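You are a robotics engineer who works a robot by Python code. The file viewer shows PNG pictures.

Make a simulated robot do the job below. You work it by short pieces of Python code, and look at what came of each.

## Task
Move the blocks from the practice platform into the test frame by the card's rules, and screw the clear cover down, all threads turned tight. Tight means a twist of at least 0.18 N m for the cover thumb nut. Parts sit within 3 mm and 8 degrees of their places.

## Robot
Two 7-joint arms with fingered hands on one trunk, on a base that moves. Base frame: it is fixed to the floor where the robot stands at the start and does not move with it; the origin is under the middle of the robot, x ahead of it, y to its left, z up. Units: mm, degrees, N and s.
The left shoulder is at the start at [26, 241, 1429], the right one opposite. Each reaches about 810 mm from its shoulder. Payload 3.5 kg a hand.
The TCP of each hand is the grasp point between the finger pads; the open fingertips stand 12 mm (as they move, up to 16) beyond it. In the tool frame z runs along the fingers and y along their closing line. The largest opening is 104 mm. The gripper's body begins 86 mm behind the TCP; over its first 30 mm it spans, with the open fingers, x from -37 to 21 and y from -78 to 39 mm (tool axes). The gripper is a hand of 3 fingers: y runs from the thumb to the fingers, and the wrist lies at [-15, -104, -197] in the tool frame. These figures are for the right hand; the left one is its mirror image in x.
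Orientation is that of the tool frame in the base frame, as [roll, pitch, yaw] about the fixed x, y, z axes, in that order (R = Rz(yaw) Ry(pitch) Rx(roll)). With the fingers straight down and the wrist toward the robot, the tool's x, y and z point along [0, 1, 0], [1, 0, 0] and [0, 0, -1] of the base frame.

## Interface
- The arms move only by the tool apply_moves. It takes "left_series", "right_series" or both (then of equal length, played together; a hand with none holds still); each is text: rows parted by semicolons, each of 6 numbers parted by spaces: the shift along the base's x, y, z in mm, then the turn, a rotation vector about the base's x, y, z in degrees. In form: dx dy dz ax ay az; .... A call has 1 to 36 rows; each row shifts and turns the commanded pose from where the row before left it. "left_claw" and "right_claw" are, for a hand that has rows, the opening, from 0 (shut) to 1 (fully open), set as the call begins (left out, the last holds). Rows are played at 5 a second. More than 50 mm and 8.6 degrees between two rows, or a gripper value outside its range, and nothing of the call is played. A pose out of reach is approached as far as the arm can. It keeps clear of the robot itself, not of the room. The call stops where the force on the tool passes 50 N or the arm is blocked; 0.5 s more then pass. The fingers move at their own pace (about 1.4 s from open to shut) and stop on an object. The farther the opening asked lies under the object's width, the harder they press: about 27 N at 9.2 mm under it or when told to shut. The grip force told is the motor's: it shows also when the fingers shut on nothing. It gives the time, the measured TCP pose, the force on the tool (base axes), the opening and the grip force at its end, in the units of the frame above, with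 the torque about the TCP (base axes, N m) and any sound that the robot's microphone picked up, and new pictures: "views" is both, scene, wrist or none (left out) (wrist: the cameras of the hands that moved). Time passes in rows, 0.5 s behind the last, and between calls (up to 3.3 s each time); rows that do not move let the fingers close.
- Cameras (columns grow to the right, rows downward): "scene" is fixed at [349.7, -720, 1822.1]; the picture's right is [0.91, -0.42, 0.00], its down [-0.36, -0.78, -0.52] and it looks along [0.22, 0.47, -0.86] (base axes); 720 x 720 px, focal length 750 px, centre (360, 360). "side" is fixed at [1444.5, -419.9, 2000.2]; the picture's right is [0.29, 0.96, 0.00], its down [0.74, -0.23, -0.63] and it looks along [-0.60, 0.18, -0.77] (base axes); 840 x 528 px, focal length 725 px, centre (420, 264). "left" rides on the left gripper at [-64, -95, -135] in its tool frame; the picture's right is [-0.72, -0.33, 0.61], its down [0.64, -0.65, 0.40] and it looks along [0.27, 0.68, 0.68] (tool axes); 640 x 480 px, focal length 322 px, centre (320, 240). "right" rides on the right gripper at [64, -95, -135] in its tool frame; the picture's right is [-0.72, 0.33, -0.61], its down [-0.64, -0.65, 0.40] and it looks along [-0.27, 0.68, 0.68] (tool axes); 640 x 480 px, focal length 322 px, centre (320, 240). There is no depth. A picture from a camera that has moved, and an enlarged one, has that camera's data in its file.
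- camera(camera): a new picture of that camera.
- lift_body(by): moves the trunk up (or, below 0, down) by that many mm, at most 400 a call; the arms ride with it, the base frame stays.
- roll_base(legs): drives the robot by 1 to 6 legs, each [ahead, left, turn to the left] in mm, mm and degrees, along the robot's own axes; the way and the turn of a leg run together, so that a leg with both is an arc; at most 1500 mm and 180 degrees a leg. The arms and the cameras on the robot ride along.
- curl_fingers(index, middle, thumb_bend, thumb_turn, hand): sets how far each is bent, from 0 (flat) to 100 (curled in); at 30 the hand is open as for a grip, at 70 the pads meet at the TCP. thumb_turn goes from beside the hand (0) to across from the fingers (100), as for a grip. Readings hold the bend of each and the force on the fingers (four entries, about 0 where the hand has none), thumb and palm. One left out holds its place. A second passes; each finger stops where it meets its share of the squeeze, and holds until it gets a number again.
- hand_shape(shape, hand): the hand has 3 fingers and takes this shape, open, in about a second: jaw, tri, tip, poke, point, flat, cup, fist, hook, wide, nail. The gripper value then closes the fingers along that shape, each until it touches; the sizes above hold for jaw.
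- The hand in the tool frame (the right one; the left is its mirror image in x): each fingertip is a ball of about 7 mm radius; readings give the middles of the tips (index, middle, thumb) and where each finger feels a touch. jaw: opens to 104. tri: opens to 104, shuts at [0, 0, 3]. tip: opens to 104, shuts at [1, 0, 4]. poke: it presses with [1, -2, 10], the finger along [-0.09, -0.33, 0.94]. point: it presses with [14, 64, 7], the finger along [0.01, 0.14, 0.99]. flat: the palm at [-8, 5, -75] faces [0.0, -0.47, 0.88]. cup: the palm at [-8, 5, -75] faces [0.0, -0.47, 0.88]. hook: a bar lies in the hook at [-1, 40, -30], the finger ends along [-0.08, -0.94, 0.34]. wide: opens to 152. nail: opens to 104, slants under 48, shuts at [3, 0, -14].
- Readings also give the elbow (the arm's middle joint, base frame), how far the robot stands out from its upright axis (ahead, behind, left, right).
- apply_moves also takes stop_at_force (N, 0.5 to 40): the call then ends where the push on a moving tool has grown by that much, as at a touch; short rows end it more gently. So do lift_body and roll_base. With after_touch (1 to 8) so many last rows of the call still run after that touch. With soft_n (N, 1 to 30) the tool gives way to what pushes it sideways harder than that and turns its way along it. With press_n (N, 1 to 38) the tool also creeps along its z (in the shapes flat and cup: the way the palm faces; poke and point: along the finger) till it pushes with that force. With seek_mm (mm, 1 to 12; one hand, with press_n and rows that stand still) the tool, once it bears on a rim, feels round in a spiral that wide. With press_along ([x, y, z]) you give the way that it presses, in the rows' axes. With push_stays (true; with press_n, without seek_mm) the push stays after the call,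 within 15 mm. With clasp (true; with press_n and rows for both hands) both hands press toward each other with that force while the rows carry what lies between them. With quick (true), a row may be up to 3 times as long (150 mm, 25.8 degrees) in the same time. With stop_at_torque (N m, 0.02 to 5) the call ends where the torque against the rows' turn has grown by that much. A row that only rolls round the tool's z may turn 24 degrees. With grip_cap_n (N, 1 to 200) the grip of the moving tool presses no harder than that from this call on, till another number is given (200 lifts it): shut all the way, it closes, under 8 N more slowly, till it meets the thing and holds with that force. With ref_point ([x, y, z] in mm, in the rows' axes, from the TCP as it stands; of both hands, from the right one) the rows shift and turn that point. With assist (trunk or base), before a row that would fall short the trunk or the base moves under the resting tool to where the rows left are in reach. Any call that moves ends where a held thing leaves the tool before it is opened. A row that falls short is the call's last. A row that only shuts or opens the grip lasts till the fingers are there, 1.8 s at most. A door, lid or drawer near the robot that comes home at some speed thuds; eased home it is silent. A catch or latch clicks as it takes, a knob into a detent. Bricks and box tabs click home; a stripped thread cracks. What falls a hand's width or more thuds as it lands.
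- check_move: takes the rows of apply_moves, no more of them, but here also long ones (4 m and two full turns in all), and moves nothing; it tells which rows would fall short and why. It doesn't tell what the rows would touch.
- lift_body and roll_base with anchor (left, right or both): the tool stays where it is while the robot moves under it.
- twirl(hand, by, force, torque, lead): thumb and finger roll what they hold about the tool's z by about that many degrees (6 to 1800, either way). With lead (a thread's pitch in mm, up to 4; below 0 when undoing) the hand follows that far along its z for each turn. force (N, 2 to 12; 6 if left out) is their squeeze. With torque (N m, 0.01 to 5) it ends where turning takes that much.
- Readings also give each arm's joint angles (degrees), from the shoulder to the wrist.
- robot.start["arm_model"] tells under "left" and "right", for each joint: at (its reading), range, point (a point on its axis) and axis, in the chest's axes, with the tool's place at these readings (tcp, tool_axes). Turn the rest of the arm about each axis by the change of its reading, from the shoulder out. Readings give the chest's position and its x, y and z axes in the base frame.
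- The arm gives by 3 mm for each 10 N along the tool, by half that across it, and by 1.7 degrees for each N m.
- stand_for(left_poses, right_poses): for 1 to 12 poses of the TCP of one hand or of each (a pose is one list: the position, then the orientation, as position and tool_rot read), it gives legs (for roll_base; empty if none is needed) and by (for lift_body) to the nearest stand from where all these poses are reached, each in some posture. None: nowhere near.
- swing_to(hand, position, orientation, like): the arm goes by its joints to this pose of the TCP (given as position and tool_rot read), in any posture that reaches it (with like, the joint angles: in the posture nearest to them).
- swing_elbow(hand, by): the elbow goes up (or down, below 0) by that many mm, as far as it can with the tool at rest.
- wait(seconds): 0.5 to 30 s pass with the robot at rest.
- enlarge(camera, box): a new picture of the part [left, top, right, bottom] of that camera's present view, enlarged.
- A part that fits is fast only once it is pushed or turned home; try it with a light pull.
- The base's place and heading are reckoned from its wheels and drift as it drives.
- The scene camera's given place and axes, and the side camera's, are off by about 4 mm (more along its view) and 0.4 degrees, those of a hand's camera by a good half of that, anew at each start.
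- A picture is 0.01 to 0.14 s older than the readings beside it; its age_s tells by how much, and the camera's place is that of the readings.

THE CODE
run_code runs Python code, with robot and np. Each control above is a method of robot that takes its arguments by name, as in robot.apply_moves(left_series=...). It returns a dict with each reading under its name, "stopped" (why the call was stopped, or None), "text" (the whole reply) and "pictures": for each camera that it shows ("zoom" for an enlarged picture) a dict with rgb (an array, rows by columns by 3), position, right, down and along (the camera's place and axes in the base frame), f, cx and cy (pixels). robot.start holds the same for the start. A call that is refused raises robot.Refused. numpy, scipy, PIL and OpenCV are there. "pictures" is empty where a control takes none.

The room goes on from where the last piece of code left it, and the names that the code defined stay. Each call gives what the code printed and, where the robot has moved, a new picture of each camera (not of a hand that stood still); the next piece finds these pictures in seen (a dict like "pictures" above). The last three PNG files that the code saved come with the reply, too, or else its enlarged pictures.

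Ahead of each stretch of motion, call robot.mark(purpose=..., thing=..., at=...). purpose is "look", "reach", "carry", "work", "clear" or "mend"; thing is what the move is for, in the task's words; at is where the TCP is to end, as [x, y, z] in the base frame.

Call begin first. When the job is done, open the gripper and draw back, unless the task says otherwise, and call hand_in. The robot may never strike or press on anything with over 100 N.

Request:
begin()

```text
The code runs in /workdir/runs/start0.
time: 0.0
left_position: [408.5, 31.3, 1179.0]
left_tool_rot: [179.9, 0.0, 90.1]
left_force: [-0.1, -1.0, 0.0]
left_ft_torque: [-0.03, 0.05, 0.05]
left_gripper_width: 103.7
left_finger_force: 0.1
left_shape: jaw
left_bend: [30.0, 30.0, 30.0, 97.0]
left_finger forces: [0.0, 0.0, 0.1, 0.0, 0.1, 0.0]
left_fingertips: [[-6.1, 57.6, 3.0], [10.9, 58.9, 3.9], [0.2, -59.2, 2.1]]
left_joint angles: [25.1, -9.4, -35.4, 119.3, -16.4, -113.1, 27.1]
left_elbow: [170.0, 172.7, 1167.8]
right_position: [338.5, -321.6, 1096.3]
right_tool_rot: [179.9, 0.0, 90.0]
right_force: [0.0, -0.6, 0.5]
right_ft_torque: [-0.02, 0.0, 0.01]
right_gripper_width: 103.6
right_finger_force: 0.0
right_shape: jaw
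right_bend: [30.0, 30.0, 30.0, 97.0]
right_finger forces: [0.1, 0.1, 0.0, 0.0, 0.0, 0.0]
right_fingertips: [[5.8, 58.7, 3.2], [-10.8, 58.9, 4.2], [0.0, -58.8, 2.5]]
right_joint angles: [-15.2, 40.9, 6.2, 137.2, 28.9, -79.6, 25.5]
right_elbow: [-9.0, -438.1, 1204.5]
trunk travel left (down, up): [-523.0, 231.0]
robot x, y, heading: [-0.7, 2.9, 0.1]
stands out: [485.0, 240.0, 301.0, 515.0]
chest position: [5.9, 0.4, 1430.0]
chest axes: [[0.9999, 0.0, -0.0171], [0.0, 1.0, 0.0], [0.0171, 0.0, 0.9999]]
at 0 s; pictures: scene, right, left, side
```

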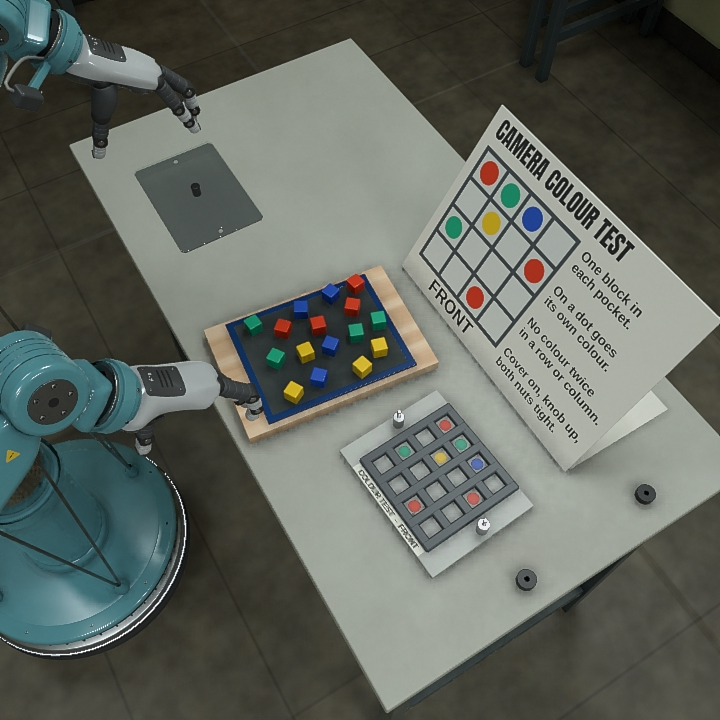

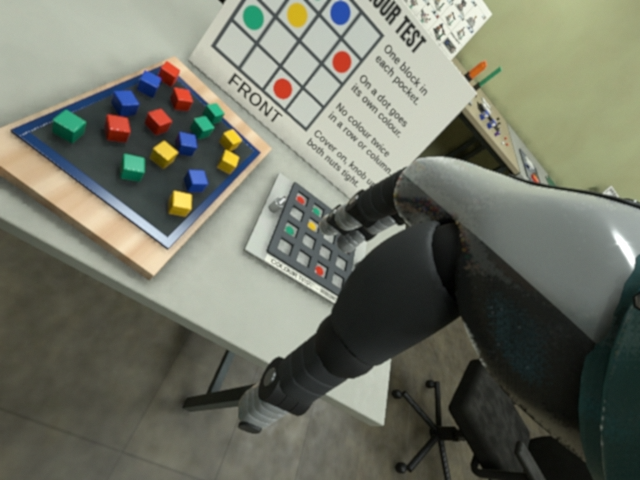

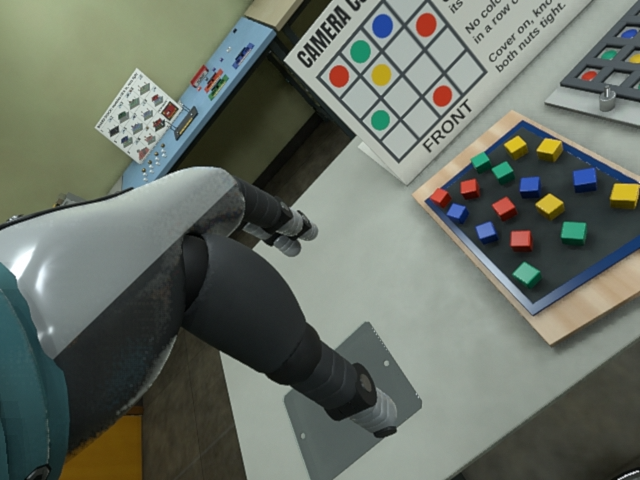

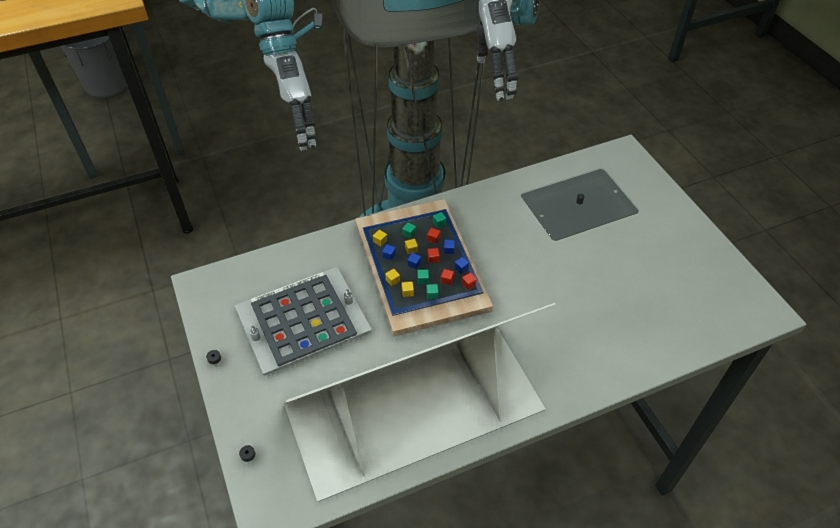

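```python
import numpy as np, json
from PIL import Image
print(robot.start.keys())
print(robot.start["arm_model"])
for k,p in robot.start["pictures"].items():
    print(k,{a:(b if a!='rgb' else b.shape) for a,b in p.items()})
Z={}
def zoom(cam,box,name):
    r=robot.enlarge(camera=cam,box=box)
    p=r["pictures"]["zoom"]
    Z[name]=p
    Image.fromarray(np.asarray(p['rgb']).astype(np.uint8)).save(name+'.png')
    print(name,{a:(b if a!='rgb' else b.shape) for a,b in p.items()})
    return p
zoom('scene',[330,380,550,600],'sc_frame')
zoom('scene',[200,240,440,480],'sc_plat')
zoom('scene',[390,100,720,480],'sc_card')
```

```text
dict_keys(['stopped', 'text', 'time', 'left_position', 'left_tool_rot', 'left_force', 'left_ft_torque', 'left_gripper_width', 'left_finger_force', 'left_shape', 'left_bend', 'left_finger forces', 'left_fingertips', 'left_joint angles', 'left_elbow', 'right_position', 'right_tool_rot', 'right_force', 'right_ft_torque', 'right_gripper_width', 'right_finger_force', 'right_shape', 'right_bend', 'right_finger forces', 'right_fingertips', 'right_joint angles', 'right_elbow', 'trunk travel left (down, up)', 'robot x, y, heading', 'stands out', 'chest position', 'chest axes', 'pictures', 'arm_model'])
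{'left': {'at': [25.07, -9.43, -35.42, 119.32, -16.4, -113.13, 27.05], 'range': [[-66.0, 170.0], [-23.0, 147.0], [-147.0, 147.0], [2.0, 144.0], [-164.0, 164.0], [-115.0, 115.0], [-172.0, 172.0]], 'point': [[20.0, 173.5, 0.0], [20.0, 240.5, 0.0], [57.8, 225.7, -80.9], [166.1, 174.7, -257.1], [222.4, 125.3, -200.9], [298.8, 46.1, -46.9], [332.7, 46.1, -90.3]], 'axis': [[0.0, -1.0, 0.0], [0.9058, 0.0, 0.4237], [-0.418, 0.1638, 0.8936], [-0.5816, -0.8039, -0.1246], [-0.4039, 0.4183, -0.8136], [-0.3585, -0.8906, -0.2799], [-0.6153, -0.0001, 0.7883]], 'slides': [False, False, False, False, False, False, False], 'tcp': [406.6, 31.0, -242.4], 'tool_axes': [[0.0, 1.0, 0.0001], [0.9999, 0.0, 0.017], [0.017, 0.0001, -0.9999]]}, 'right': {'at': [-15.22, 40.87, 6.16, 137.16, 28.92, -79.6, 25.53], 'range': [[-66.0, 170.0], [-23.0, 147.0], [-147.0, 147.0], [2.0, 144.0], [-164.0, 164.0], [-115.0, 115.0], [-172.0, 172.0]], 'point': [[20.0, -173.5, 0.0], [20.0, -240.5, 0.0], [2.0, -299.7, -66.0], [-11.8, -440.2, -225.6], [77.1, -416.9, -208.0], [230.5, -336.5, -131.6], [264.4, -336.5, -174.9]], 'axis': [[0.0, -1.0, 0.0], [-0.9649, 0.0, 0.2625], [-0.1985, -0.6543, -0.7297], [0.0673, -0.7518, 0.6559], [0.8104, 0.4246, 0.4037], [0.3403, -0.902, 0.2656], [0.6153, 0.0, -0.7883]], 'slides': [False, False, False, False, False, False, False], 'tcp': [338.3, -321.4, -327.0], 'tool_axes': [[-0.0007, 1.0, -0.0006], [0.9999, 0.0007, 0.017], [0.017, -0.0005, -0.9999]]}}
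scene {'position': array([ 349.7, -720. , 1822.1]), 'right': array([ 0.9075, -0.4199,  0.    ]), 'down': array([-0.3596, -0.7771, -0.5165]), 'along': array([ 0.2169,  0.4687, -0.8563]), 'f': 750.4, 'cx': 360.0, 'cy': 360.0, 'age_s': 0.123, 'rgb': (720, 720, 3)}
right {'position': array([ 244.6, -258.3, 1231.7]), 'right': array([ 0.3273, -0.7186,  0.6136]), 'down': array([-0.6522, -0.6416, -0.4035]), 'along': array([ 0.6837, -0.2681, -0.6787]), 'f': 321.7, 'cx': 320.0, 'cy': 240.0, 'age_s': 0.119, 'rgb': (480, 640, 3)}
left {'position': array([ 313.2,  -33.5, 1315.2]), 'right': array([-0.327 , -0.7188, -0.6136]), 'down': array([-0.6514,  0.6419, -0.4047]), 'along': array([ 0.6846,  0.2673, -0.6781]), 'f': 321.7, 'cx': 320.0, 'cy': 240.0, 'age_s': 0.122, 'rgb': (480, 640, 3)}
side {'position': array([1444.5, -419.9, 2000.2]), 'right': array([0.2925, 0.9563, 0.    ]), 'down': array([ 0.7406, -0.2265, -0.6326]), 'along': array([-0.6049,  0.185 , -0.7745]), 'f': 725.3, 'cx': 420.0, 'cy': 264.0, 'age_s': 0.122, 'rgb': (528, 840, 3)}
sc_frame {'position': array([ 349.7, -720. , 1822.1]), 'right': array([ 0.9075, -0.4199,  0.    ]), 'down': array([-0.3596, -0.7771, -0.5165]), 'along': array([ 0.2169,  0.4687, -0.8563]), 'f': 2456.0, 'cx': 98.2, 'cy': -65.5, 'age_s': 0.123, 'rgb': (720, 720, 3)}
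sc_plat {'position': array([ 349.7, -720. , 1822.1]), 'right': array([ 0.9075, -0.4199,  0.    ]), 'down': array([-0.3596, -0.7771, -0.5165]), 'along': array([ 0.2169,  0.4687, -0.8563]), 'f': 2251.3, 'cx': 480.0, 'cy': 360.0, 'age_s': 0.123, 'rgb': (720, 720, 3)}
sc_card {'position': array([ 349.7, -720. , 1822.1]), 'right': array([ 0.9075, -0.4199,  0.    ]), 'down': array([-0.3596, -0.7771, -0.5165]), 'along': array([ 0.2169,  0.4687, -0.8563]), 'f': 1421.9, 'cx': 37.9, 'cy': 492.6, 'age_s': 0.123, 'rgb': (720, 720, 3)}
at 0 s; pictures: sc_frame.png, sc_plat.png, sc_card.png
```

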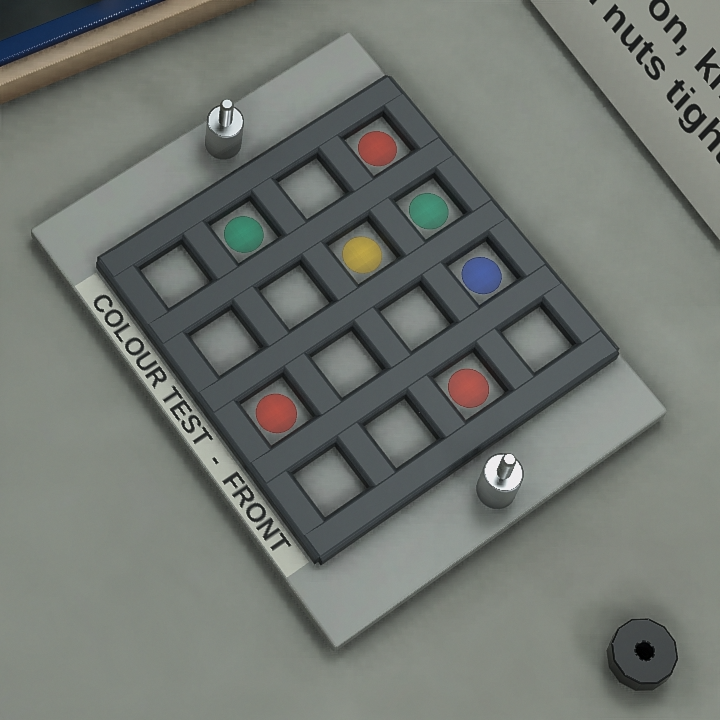

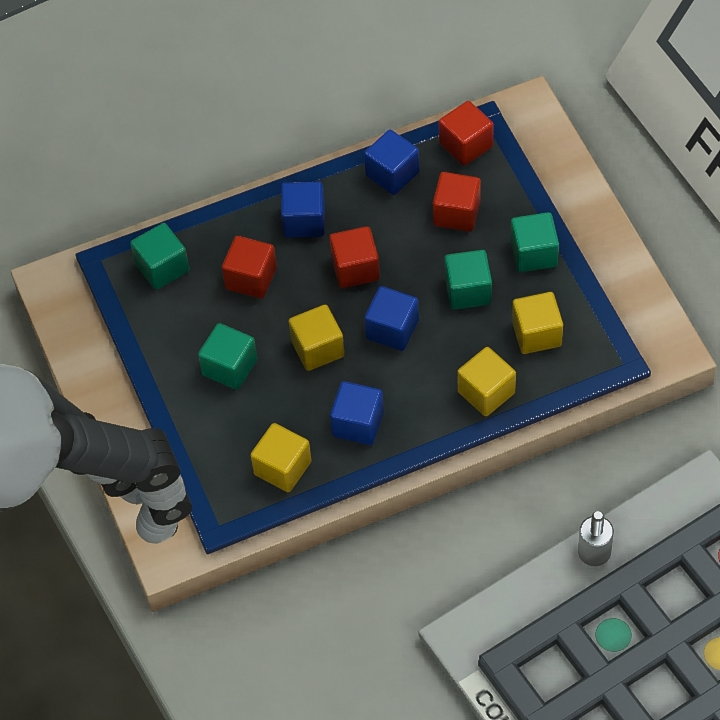

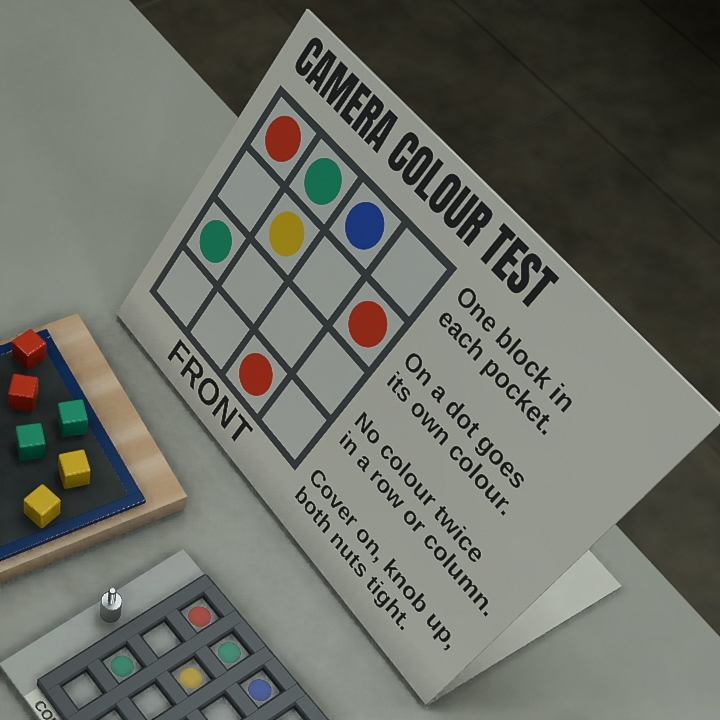

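```python
zoom('side',[225,255,385,385],'sd_frame')
zoom('side',[345,190,505,340],'sd_plat')
zoom('side',[510,150,650,255],'sd_cover')
```

```text
sd_frame {'position': array([1444.5, -419.9, 2000.2]), 'right': array([0.2925, 0.9563, 0.    ]), 'down': array([ 0.7406, -0.2265, -0.6326]), 'along': array([-0.6049,  0.185 , -0.7745]), 'f': 2946.0, 'cx': 887.1, 'cy': 36.6, 'age_s': 0.122, 'rgb': (528, 840, 3)}
sd_plat {'position': array([1444.5, -419.9, 2000.2]), 'right': array([0.2925, 0.9563, 0.    ]), 'down': array([ 0.7406, -0.2265, -0.6326]), 'along': array([-0.6049,  0.185 , -0.7745]), 'f': 2553.2, 'cx': 402.4, 'cy': 260.5, 'age_s': 0.122, 'rgb': (528, 840, 3)}
sd_cover {'position': array([1444.5, -419.9, 2000.2]), 'right': array([0.2925, 0.9563, 0.    ]), 'down': array([ 0.7406, -0.2265, -0.6326]), 'along': array([-0.6049,  0.185 , -0.7745]), 'f': 3647.4, 'cx': -384.6, 'cy': 573.3, 'age_s': 0.122, 'rgb': (528, 840, 3)}
at 0 s; pictures: sd_frame.png, sd_plat.png, sd_cover.png
```

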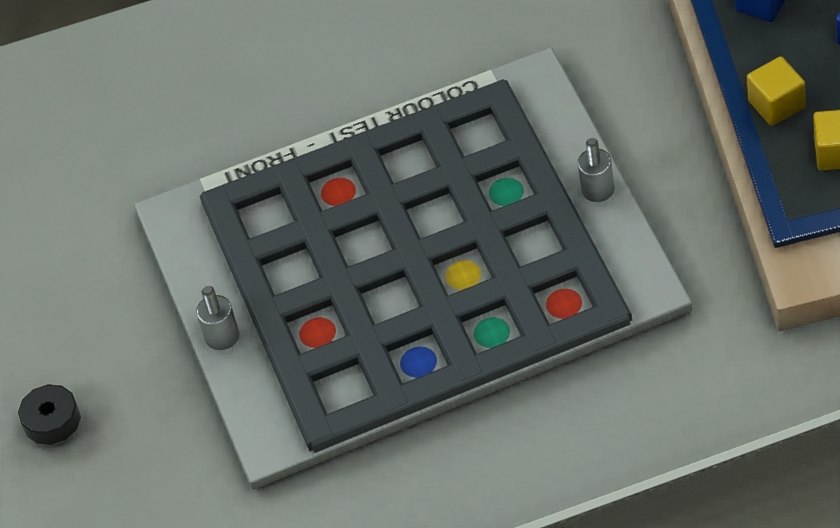

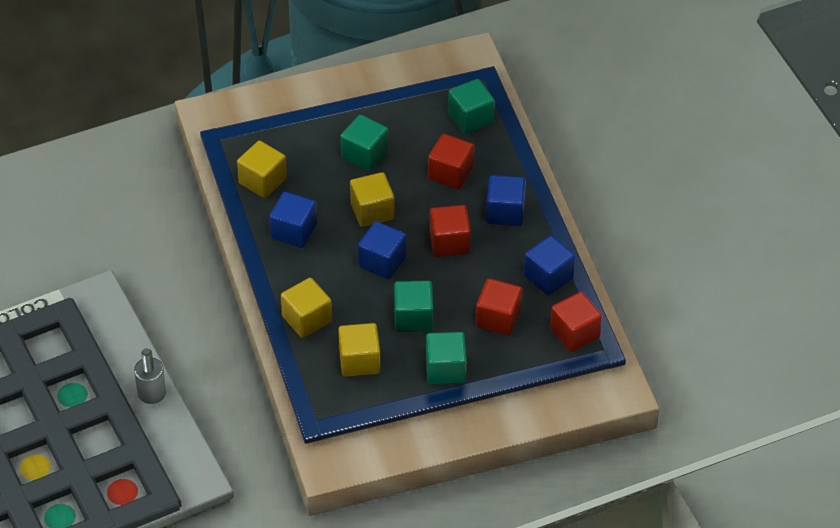

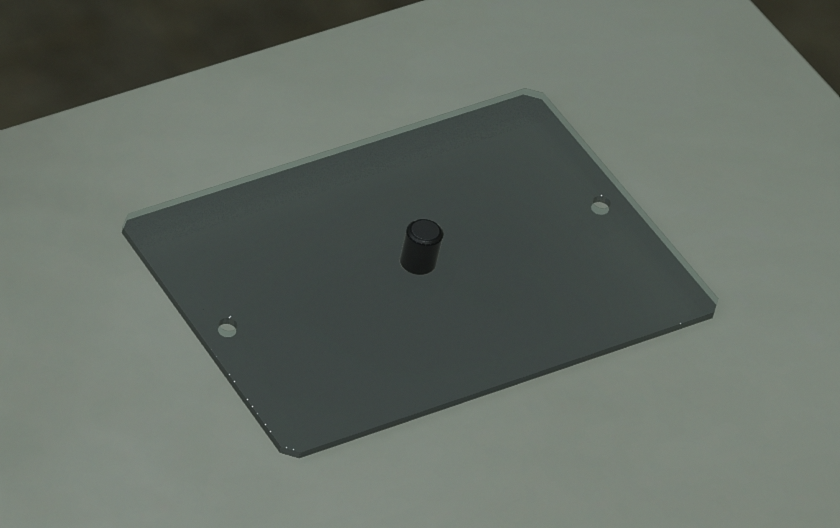

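```python
zoom('scene',[125,125,275,275],'sc_cover')
zoom('scene',[500,460,670,630],'sc_nuts')
zoom('side',[160,335,300,475],'sd_nuts')
```

```text
sc_cover {'position': array([ 349.7, -720. , 1822.1]), 'right': array([ 0.9075, -0.4199,  0.    ]), 'down': array([-0.3596, -0.7771, -0.5165]), 'along': array([ 0.2169,  0.4687, -0.8563]), 'f': 3602.1, 'cx': 1128.0, 'cy': 1128.0, 'age_s': 0.123, 'rgb': (720, 720, 3)}
sc_nuts {'position': array([ 349.7, -720. , 1822.1]), 'right': array([ 0.9075, -0.4199,  0.    ]), 'down': array([-0.3596, -0.7771, -0.5165]), 'along': array([ 0.2169,  0.4687, -0.8563]), 'f': 3178.3, 'cx': -592.9, 'cy': -423.5, 'age_s': 0.123, 'rgb': (720, 720, 3)}
sd_nuts {'position': array([1444.5, -419.9, 2000.2]), 'right': array([0.2925, 0.9563, 0.    ]), 'down': array([ 0.7406, -0.2265, -0.6326]), 'along': array([-0.6049,  0.185 , -0.7745]), 'f': 2735.5, 'cx': 1136.6, 'cy': -267.8, 'age_s': 0.122, 'rgb': (528, 840, 3)}
at 0 s; pictures: sc_cover.png, sc_nuts.png, sd_nuts.png
```

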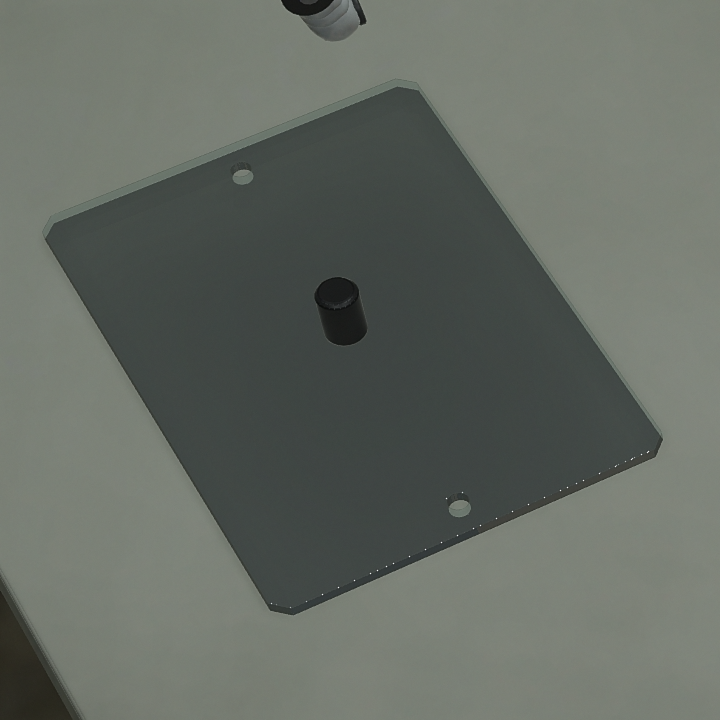

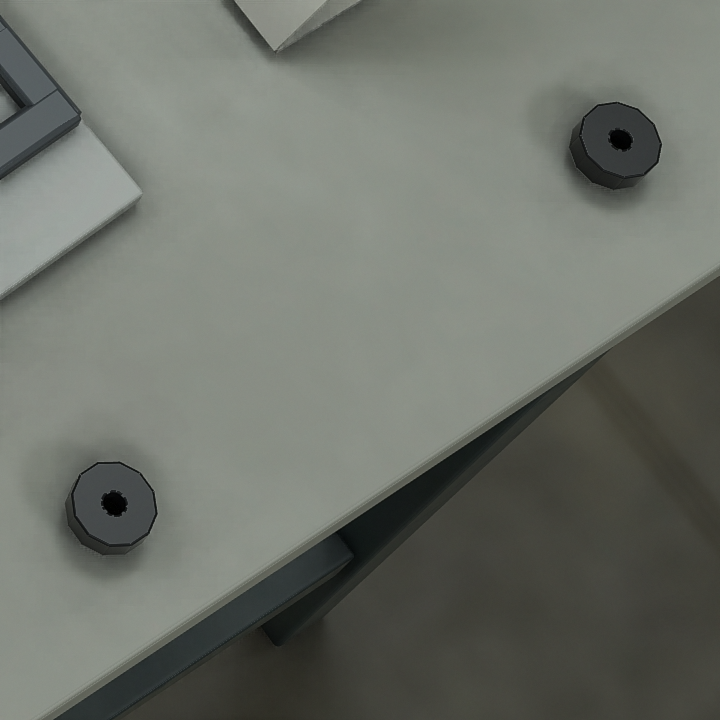

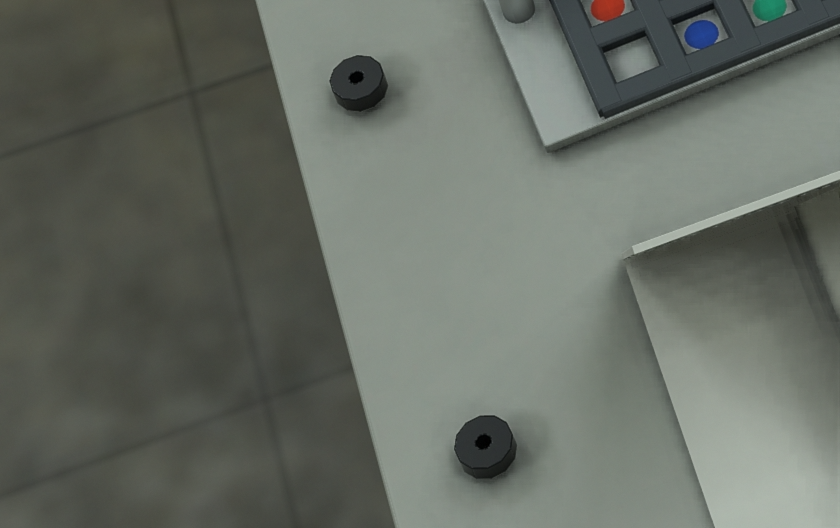

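```python
from scipy.spatial.transform import Rotation as Rot
from scipy.optimize import least_squares
import cv2
np.set_printoptions(precision=2,suppress=True,linewidth=160)
S0=robot.start['pictures']
def ray(p,uv):
    d=np.array(p['along'])+np.array(p['right'])*(uv[0]-p['cx'])/p['f']+np.array(p['down'])*(uv[1]-p['cy'])/p['f']
    return np.array(p['position'],float),d/np.linalg.norm(d)
def proj(p,X):
    d=np.asarray(X,float)-np.array(p['position'])
    z=d@np.array(p['along'])
    return np.stack([p['cx']+p['f']*(d@np.array(p['right']))/z,p['cy']+p['f']*(d@np.array(p['down']))/z],-1)
def tri(obs):
    A=np.zeros((3,3));b=np.zeros(3);rs=[]
    for p,uv in obs:
        o,d=ray(p,uv);M=np.eye(3)-np.outer(d,d);A+=M;b+=M@o;rs.append((o,M))
    X=np.linalg.solve(A,b)
    return X,[round(float(np.linalg.norm(M@(X-o))),2) for o,M in rs]
def onz(p,uv,z):
    o,d=ray(p,uv);return o+d*(z-o[2])/d[2]
pairs={
'dot00':('sc_frame',(377,148),'sd_frame',(564,303)),
'dot01':('sc_frame',(428.5,210.5),'sd_frame',(492,332)),
'dot02':('sc_frame',(481.5,275),'sd_frame',(418.5,361.5)),
'dot11':('sc_frame',(362.5,255),'sd_frame',(463.5,274)),
'dot13':('sc_frame',(468.5,388),'sd_frame',(317.5,332)),
'dot20':('sc_frame',(243.5,234),'sd_frame',(506,191)),
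'dot32':('sc_frame',(276.5,413),'sd_frame',(338.5,191)),
'studL':('sc_frame',(227,104),'sd_frame',(592,143)),
'studR':('sc_frame',(509,459),'sd_frame',(208,291)),
'postL':('sc_frame',(225,121),'sd_frame',(594,160)),
'postR':('sc_frame',(504,472),'sd_frame',(213,308)),
'baseFL':('sc_frame',(32,232),'sd_frame',(552,48)),
'baseFR':('sc_frame',(337,644),'sd_frame',(136,206)),
'baseBR':('sc_frame',(666,410),'sd_frame',(252,483)),
'baseBL':('sc_frame',(349,33),'sd_frame',(691,305)),
'gridFL':('sc_frame',(97,260),'sd_frame',(506,80)),
'gridFR':('sc_frame',(320,561),'sd_frame',(201,195)),
'gridBR':('sc_frame',(619,351),'sd_frame',(311,445)),
'gridBL':('sc_frame',(389,75),'sd_frame',(631,316)),
'nut1':('sc_nuts',(114,503),'sd_nuts',(356,77)),
'nut2':('sc_nuts',(620,139),'sd_nuts',(483,441)),
'knob':('sc_cover',(336,293),'sd_cover',(425,231)),
'holeLb':('sc_cover',(243,176),'sd_cover',(600,208)),
'holeRb':('sc_cover',(460,508),'sd_cover',(227,330)),
'plat1':('sc_plat',(77,255),'sd_plat',(494,67)),
'plat2':('sc_plat',(207,551),'sd_plat',(201,132)),
'plat3':('sc_plat',(650,373),'sd_plat',(305,438)),
'plat4':('sc_plat',(495,101),'sd_plat',(625,361)),
}
for k,(a,ua,b,ub) in pairs.items():
    print(k,*tri([(Z[a],ua),(Z[b],ub)]))
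for k,a,b in [('tabFL',(70,146),(632,135)),('tabFR',(388,709),(171,276)),('tabBL',(351,39),(805,324)),('cardTL',(502,105),(555,304)),('cardTR',(719,319),(287,401))]:
    print(k,*tri([(S0['scene'],a),(S0['side'],b)]))
```

```text
dot00 [ 659.53 -338.93  853.95] [1.3, 1.3]
dot01 [ 665.53 -374.6   853.91] [1.35, 1.35]
dot02 [ 671.49 -410.41  853.9 ] [1.33, 1.33]
dot11 [ 629.83 -380.8   854.05] [1.61, 1.61]
dot13 [ 641.72 -452.14  853.81] [1.4, 1.4]
dot20 [ 588.16 -351.02  854.07] [1.35, 1.35]
dot32 [ 564.54 -428.34  854.03] [1.51, 1.51]
studL [ 599.76 -308.25  890.55] [1.2, 1.2]
studR [ 630.73 -494.68  890.49] [1.24, 1.24]
postL [ 599.14 -308.55  876.14] [1.53, 1.53]
postR [ 630.49 -494.99  876.4 ] [1.37, 1.37]
baseFL [ 506.46 -310.37  851.64] [2.0, 2.0]
baseFR [ 543.48 -522.7   852.44] [1.19, 1.19]
baseBR [ 711.7  -494.33  851.82] [1.29, 1.29]
baseBL [ 676.19 -281.94  851.3 ] [1.15, 1.15]
gridFL [ 525.17 -337.04  858.6 ] [1.67, 1.67]
gridFR [ 551.25 -491.77  858.83] [1.54, 1.54]
gridBR [ 704.73 -465.58  859.16] [1.56, 1.56]
gridBL [ 679.55 -311.42  859.38] [1.5, 1.5]
nut1 [ 649.77 -576.56  858.74] [1.12, 1.12]
nut2 [ 857.35 -545.21  858.59] [1.05, 1.05]
knob [480.03 241.9  867.52] [1.01, 1.01]
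holeLb [470.33 335.99 845.07] [0.7, 0.7]
holeRb [490.23 147.85 844.64] [1.02, 1.02]
plat1 [431.06 -52.52 867.04] [1.49, 1.49]
plat2 [ 430.3  -236.78  866.79] [1.6, 1.6]
plat3 [ 664.15 -237.76  867.58] [1.69, 1.69]
plat4 [665.98 -53.67 868.  ] [1.27, 1.27]
tabFL [305.93 462.19 841.  ] [1.6, 1.6]
tabFR [ 423.95 -637.38  843.98] [0.93, 0.93]
tabBL [902.74 520.02 845.76] [0.79, 0.79]
cardTL [ 884.36  -35.16 1109.67] [0.89, 0.89]
cardTR [ 927.38 -452.86 1108.89] [0.09, 0.09]
at 0 s; pictures: none, as the robot has not moved
```

```python
def zq(cam,box,name):
    r=robot.enlarge(camera=cam,box=[int(round(b)) for b in box])
    p=dict(r["pictures"]["zoom"]); p['cam']=cam; p['name']=name
    Z[name]=p
    return p
def save(p,name=None):
    Image.fromarray(np.asarray(p['rgb']).astype(np.uint8)).save((name or p['name'])+'.png')
for k in Z: Z[k]['cam']='scene' if k.startswith('sc') else 'side'; Z[k]['name']=k
save(zq('right',[40,55,260,220],'r0_plat'))
save(zq('left',[420,130,640,295],'l0_plat'))
save(zq('right',[230,170,410,305],'r0_frame'))
zq('left',[530,10,640,120],'l0_frame')
```

```text
at 0 s; pictures: r0_plat.png, l0_plat.png, r0_frame.png
```

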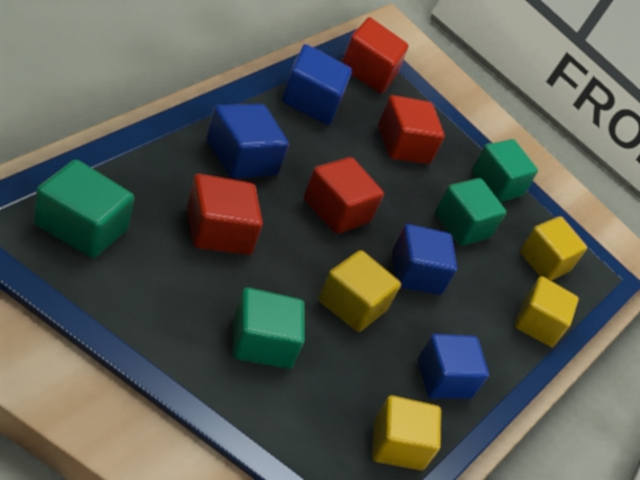

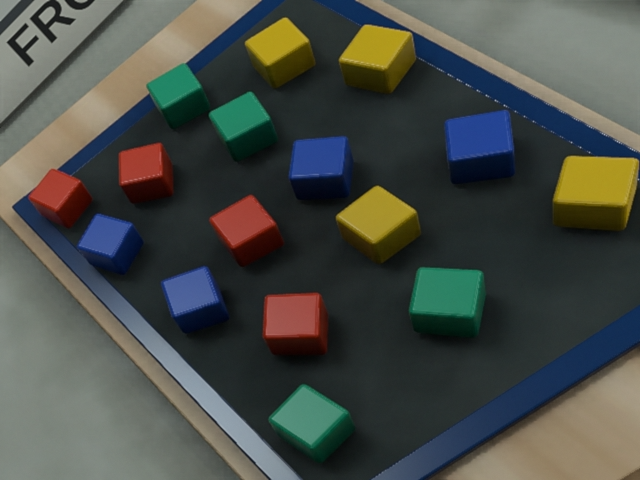

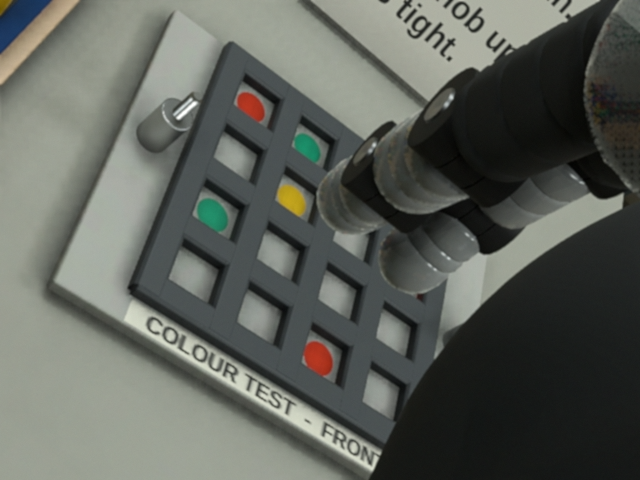

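```python
save(zq('scene',[80,50,220,190],'sc_lhand'))
save(zq('side',[235,70,375,158],'sd_rhand'))
save(zq('side',[430,20,570,108],'sd_lhand'))
```

```text
at 0 s; pictures: sc_lhand.png, sd_rhand.png, sd_lhand.png
```

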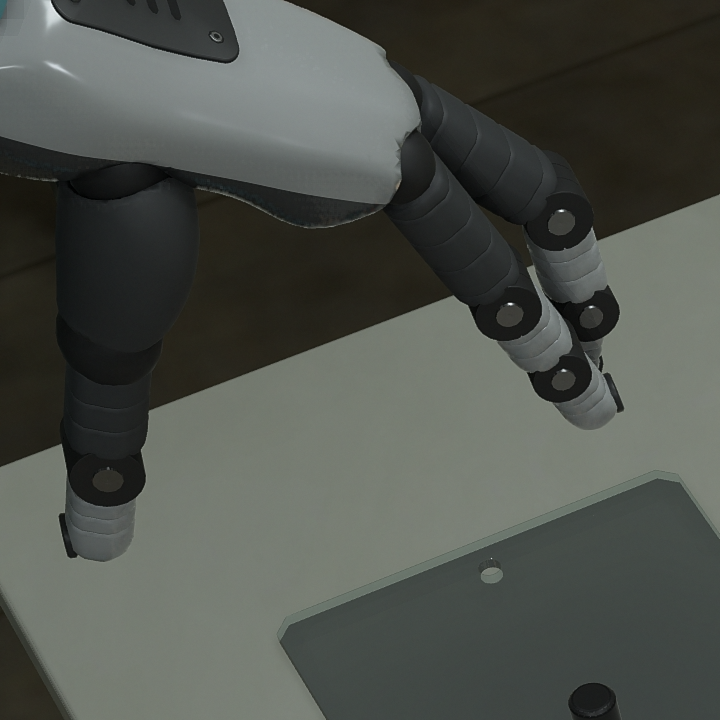

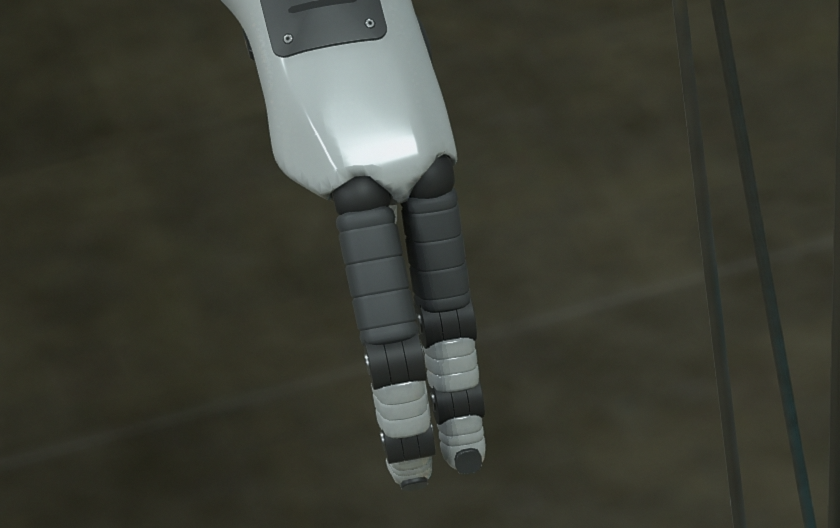

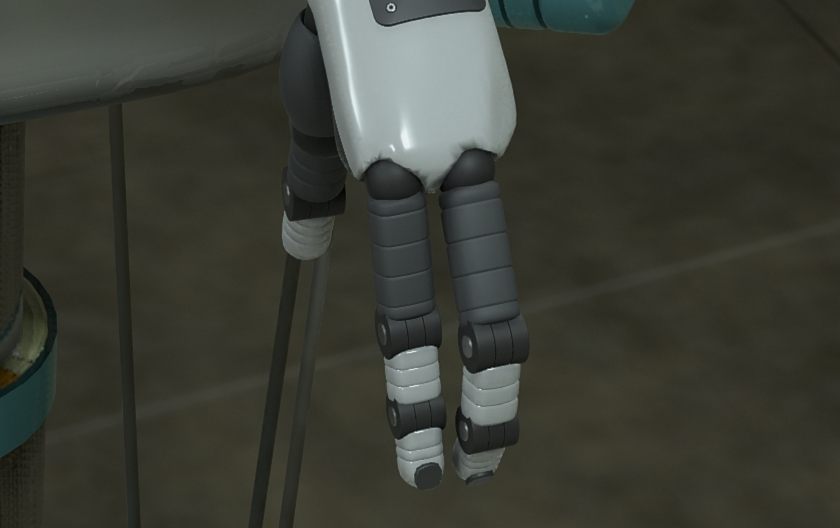

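```python
from scipy.ndimage import map_coordinates, gaussian_filter
from scipy.spatial import ConvexHull
init={ # name: (scene px, side px) of blob centres
'G1':((159,255),(471,105)),'R1':((249,266),(451,160)),'B1':((302,209),(505,200)),'B2':((392,161),(549,264)),
'R2':((466,132),(576,320)),'R3':((457,201),(499,306)),'R4':((355,257),(450,230)),'G2':((535,241),(446,357)),
'G3':((468,279),(413,306)),'B3':((392,318),(382,250)),'Y1':((316,337),(372,199)),'G4':((227,356),(364,141)),
'Y2':((537,322),(359,349)),'Y3':((486,381),(306,307)),'B4':((357,412),(293,219)),'Y4':((281,457),(261,168))}
BL={}
for k,(a,b) in init.items():
    X,e=tri([(Z['sc_plat'],a),(Z['sd_plat'],b)]); BL[k]=np.r_[X,0.]
def score_img(p,c):
    im=np.asarray(p['rgb']).astype(float)
    R,G,B=im[...,0],im[...,1],im[...,2]
    s=R+G+B+15
    if c=='R': return (R-G)/s
    if c=='G': return (G-R)/s
    if c=='B': return (B-(R+G)/2)/s
    if c=='Y': return ((R+G)/2-B)/s
SG=np.array([[i,j,k] for i in(-1,1) for j in(-1,1) for k in(-1,1)],float)
def cube_pts(b,h,Rm=None):
    if Rm is None: Rm=Rot.from_euler('z',b[3],degrees=True).as_matrix()
    return b[:3]+(SG*h)@Rm.T
def crop(p,b,rad=22):
    c=proj(p,b[:3]); d=(b[:3]-p['position'])@p['along']; r=int(rad*p['f']/d*1.3)
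    return c,r
for k,b in BL.items():
    best=None
    for yaw in np.arange(-45,45,2.):
        sc=0
        for v in ['sc_plat','sd_plat']:
            p=Z[v]; S=p.setdefault('S'+k[0],score_img(p,k[0]))
            uv=proj(p,cube_pts(np.r_[b[:3],yaw],9.6)); uv=uv-proj(p,b[:3])+np.array(init[k][0 if v=='sc_plat' else 1])
            m=np.zeros(S.shape,np.uint8); cv2.fillConvexPoly(m,cv2.convexHull(np.round((uv-.5)*16).astype(np.int32)),1,shift=4)
            sc+=S[m>0].mean()
        if best is None or sc>best[0]: best=(sc,yaw)
    b[3]=best[1]; print(k,b)
def draw(p,cubes,h=10,name='ov',scale=1,pts=None):
    im=np.ascontiguousarray(np.asarray(p['rgb']).astype(np.uint8)).copy()
    if scale!=1: im=cv2.resize(im,None,fx=scale,fy=scale,interpolation=cv2.INTER_CUBIC)
    for k,b in cubes.items():
        uv=proj(p,cube_pts(b,h))*scale-.5
        for i in range(8):
            for j in range(i):
                if np.abs(SG[i]-SG[j]).sum()==2:
                    cv2.line(im,tuple(np.round(uv[i]*16).astype(int)),tuple(np.round(uv[j]*16).astype(int)),(255,255,255),1,cv2.LINE_AA,4)
        cv2.putText(im,k,tuple(uv.mean(0).astype(int)),0,0.45,(255,0,255),1)
    if pts is not None:
        for X in pts:
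            uv=proj(p,X)*scale-.5; cv2.circle(im,tuple(np.round(uv*16).astype(int)),2*16,(255,0,255),1,cv2.LINE_AA,4)
    Image.fromarray(im).save(name+'.png')
draw(Z['sc_plat'],BL,name='o1');draw(Z['r0_plat'],BL,name='o2');draw(Z['l0_plat'],BL,name='o3')
```

```text
G1 [467.54 -79.11 879.59   9.  ]
R1 [ 506.09 -104.14  879.82  -39.  ]
B1 [543.76 -83.11 879.15 -19.  ]
B2 [597.24 -75.01 880.11  31.  ]
R2 [639.66 -73.95 880.12  11.  ]
R3 [ 617.35 -111.57  879.62  -35.  ]
R4 [ 556.54 -120.99  879.37  -11.  ]
G2 [ 642.8  -150.72  879.85  -17.  ]
G3 [ 602.76 -157.15  879.13  -15.  ]
B3 [ 558.98 -162.16  879.14  -45.  ]
Y1 [ 520.61 -156.61  879.06   -3.  ]
G4 [ 476.7  -148.56  879.62   39.  ]
Y2 [ 623.04 -194.61  879.35  -13.  ]
Y3 [ 585.95 -214.57  879.1    17.  ]
B4 [ 522.08 -204.39  879.4   -35.  ]
Y4 [ 479.39 -212.    879.73   37.  ]
at 0 s; pictures: o1.png, o2.png, o3.png
```

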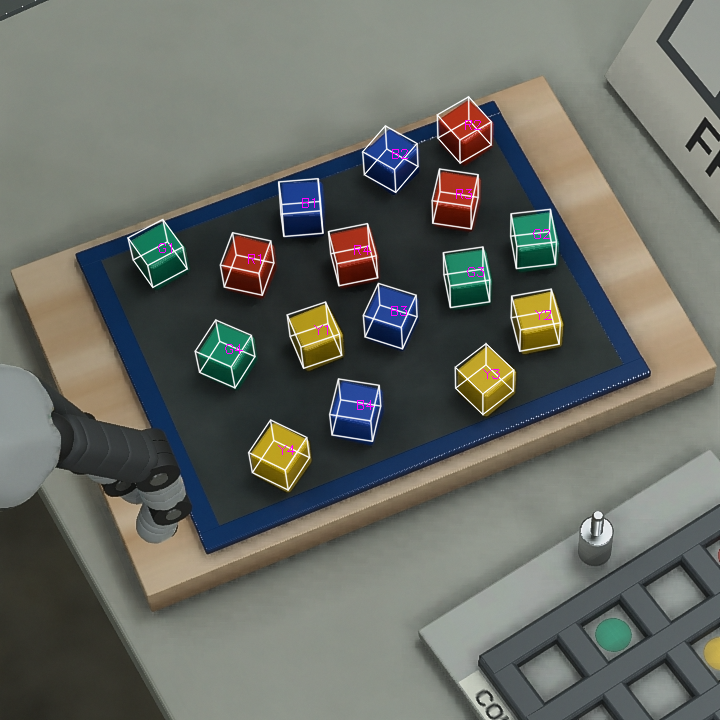

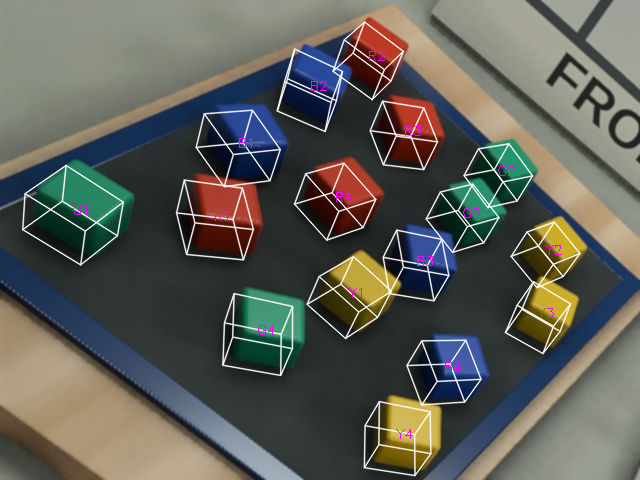

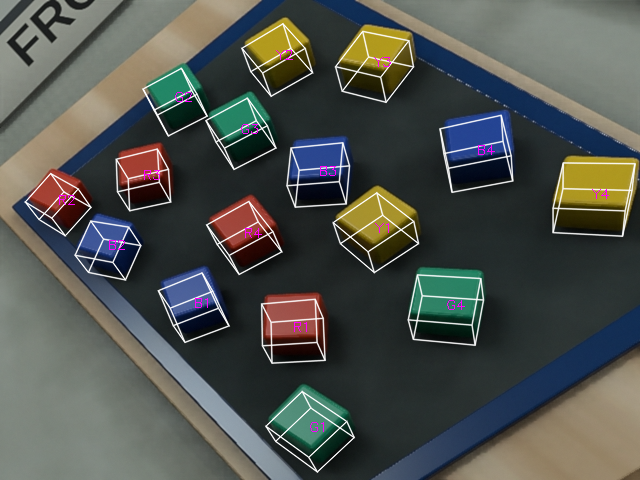

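```python
def corr(p,c):
    # c: 6 numbers: shift (mm) and turn (deg), in the camera's own axes
    A=np.array([p['right'],p['down'],p['along']],float).T
    U,_,Vt=np.linalg.svd(A); A=U@Vt
    A2=A@Rot.from_rotvec(np.radians(c[3:6])).as_matrix()
    q={k:p[k] for k in ('f','cx','cy','rgb')}
    q.update(position=np.array(p['position'])+A@c[:3],right=A2[:,0],down=A2[:,1],along=A2[:,2])
    return q
def box_pts(c,Rm,hw,hh):
    return c+(SG*np.array([hw,hw,hh]))@Rm.T
def Rz(a):
    a=np.radians(a);c,s=np.cos(a),np.sin(a);return np.array([[c,-s,0],[s,c,0],[0,0,1]])
def sample(im,P):
    return np.stack([map_coordinates(im[...,i],[P[...,1]-.5,P[...,0]-.5],order=1,mode='nearest') for i in range(im.shape[2])],-1)
def getf(p):
    if 'imf' not in p: p['imf']=gaussian_filter(np.asarray(p['rgb']).astype(np.float32),(0.7,0.7,0))
    return p['imf']
def chroma(v,c):
    R,G,B=v[...,0],v[...,1],v[...,2]
    return {'R':R-G,'G':G-R,'B':B-(R+G)/2,'Y':(R+G)/2-B}[c]
def sil_edges(p,q,pts,r,col,search=2.0,n=5,off=(0,0),minc=8):
    # outline points of a rounded box; returns (i,j,u,v) rows
    uv=proj(q,pts)+np.array(off); hull=ConvexHull(uv).vertices
    sc=q['f']/((pts.mean(0)-q['position'])@q['along']); cen=uv.mean(0)
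    im=getf(p); out=[]; H,W=im.shape[:2]
    for a,b in zip(hull,np.roll(hull,-1)):
        d=uv[b]-uv[a]; L=np.linalg.norm(d)
        if L<5*sc*0.6: continue
        nn=np.array([d[1],-d[0]])/L
        if nn@(uv[a]-cen)<0: nn=-nn
        s=np.arange(-search*sc,search*sc+.01,0.25)
        for t in np.linspace(.15,.85,n):
            P0=uv[a]+t*d+nn*r*sc
            if not(6<P0[0]<W-6 and 6<P0[1]<H-6): continue
            v=sample(im,P0+s[:,None]*nn); ch=chroma(v,col)
            lo=np.median(ch[-4:]); hi=np.median(ch[:4])
            if hi-lo<minc or lo>0.45*hi: continue
            # outermost strong fall
            g=-np.gradient(ch); gm=g.max()
            pk=[i for i in range(2,len(s)-2) if g[i]>=g[i-1] and g[i]>=g[i+1] and g[i]>0.45*gm]
            if not pk: continue
            i=pk[-1]; w=np.clip(g[max(i-5,0):i+6]-0.5*g[i],0,None); s0=(w*s[max(i-5,0):i+6]).sum()/w.sum()
            out.append((a,b,*(P0+s0*nn)))
    return np.array(out).reshape(-1,4)
def sil_res(q,pts,r,E):
    # mm distance of the edge rays from the inner box edges, minus r
    a=pts[E[:,0].astype(int)]; b=pts[E[:,1].astype(int)]
    d=q['along']+np.outer((E[:,2]-q['cx'])/q['f'],q['right'])+np.outer((E[:,3]-q['cy'])/q['f'],q['down'])
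    n=np.cross(d,b-a); n/=np.linalg.norm(n,axis=1)[:,None]
    n*=np.sign(np.einsum('ij,ij->i',n,a-pts.mean(0)))[:,None]
    return np.einsum('ij,ij->i',n,q['position']-a)-r
for c in ('scene','side'):
    pass
views=['sc_plat','sd_plat','r0_plat','l0_plat']
CAMS=['scene','side','right','left']
CC={c:np.zeros(6) for c in CAMS}
dims=np.array([10.,9.,1.0]); zc=879.4
offs={'sc_plat':(2,2),'sd_plat':(0,0),'r0_plat':(7,-6),'l0_plat':(2,-5)}
names=list(BL)
def prior(c,cam):
    k=1 if cam in('scene','side') else 0.55
    return c/np.array([2.5*k,2.5*k,4*k,.25*k,.25*k,.25*k])
for it in range(4):
    obs=[]
    for v in views:
        p=Z[v]; q=corr(p,CC[p['cam']])
        for k in names:
            b=BL[k]; pts=box_pts(np.r_[b[:2],zc],Rz(b[3]),dims[0]-dims[2],dims[1]-dims[2])
            E=sil_edges(p,q,pts,dims[2],k[0],search=[4,3,2,1.8][it],off=offs[v] if it==0 else (0,0))
            if len(E): obs.append((v,k,E))
    def fun(x):
        cc={c:x[6*i:6*i+6] for i,c in enumerate(CAMS)}; d=x[24:27]; z=x[27]; B=x[28:].reshape(-1,3)
        Q={v:corr(Z[v],cc[Z[v]['cam']]) for v in views}
        P={k:box_pts(np.r_[B[i,:2],z],Rz(B[i,2]),d[0]-d[2],d[1]-d[2]) for i,k in enumerate(names)}
        r=np.concatenate([sil_res(Q[v],P[k],d[2],E) for v,k,E in obs])/0.3
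        r=np.sign(r)*np.sqrt(2*(np.sqrt(1+r*r)-1))
        return np.concatenate([r]+[prior(cc[c],c) for c in CAMS])
    x0=np.concatenate([CC[c] for c in CAMS]+[dims,[zc]]+[BL[k][[0,1,3]] for k in names])
    s=least_squares(fun,x0,max_nfev=15); x=s.x
    CC={c:x[6*i:6*i+6] for i,c in enumerate(CAMS)}; dims=x[24:27]; zc=x[27]
    for i,k in enumerate(names): BL[k]=np.array([x[28+3*i],x[29+3*i],zc,x[30+3*i]])
    print(it,len(s.fun),np.median(np.abs(s.fun))*.3,dims,zc)
print(CC)
for k in names: print(k,BL[k])
```

```text
0 1896 0.0792879973802994 [10.41 10.53  1.79] 885.3722390844661
1 1889 0.07779155530984037 [10.38 10.49  1.61] 885.0081796736412
2 1886 0.07196515295524508 [10.4  10.5   1.65] 884.6098344651449
3 1889 0.07215713639548532 [10.41 10.51  1.67] 884.5084435259894
{'scene': array([-0.34, -4.97, -0.27, -0.17,  0.08, -0.05]), 'side': array([-1.83, -0.73,  2.4 ,  0.03, -0.11,  0.06]), 'right': array([-1.94,  0.55,  0.67, -0.1 ,  0.32,  0.01]), 'left': array([ 0.43, -2.05, -1.17, -0.15, -0.03, -0.28])}
G1 [469.06 -83.67 884.51  11.08]
R1 [ 507.27 -108.34  884.51  -42.56]
B1 [544.89 -87.37 884.51 -22.13]
B2 [597.79 -79.01 884.51  24.57]
R2 [640.04 -78.16 884.51  15.43]
R3 [ 617.72 -115.59  884.51  -36.03]
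R4 [ 557.29 -124.98  884.51  -10.59]
G2 [ 642.84 -154.5   884.51  -14.47]
G3 [ 603.37 -160.87  884.51  -16.2 ]
B3 [ 559.67 -165.74  884.51  -46.35]
Y1 [ 521.82 -160.49  884.51    0.85]
G4 [ 478.44 -152.28  884.51   38.95]
Y2 [ 623.63 -198.04  884.51  -10.83]
Y3 [ 586.88 -217.94  884.51   19.02]
B4 [ 523.02 -207.84  884.51  -39.49]
Y4 [ 480.78 -215.    884.51   34.85]
at 0 s; pictures: none, as the robot has not moved
```

```python
save(zq('scene',[365,395,485,515],'sc_f1'))
save(zq('scene',[400,440,520,560],'sc_f2'))
save(zq('side',[235,275,375,363],'sd_f1'))
```

```text
at 0 s; pictures: sc_f1.png, sc_f2.png, sd_f1.png
```

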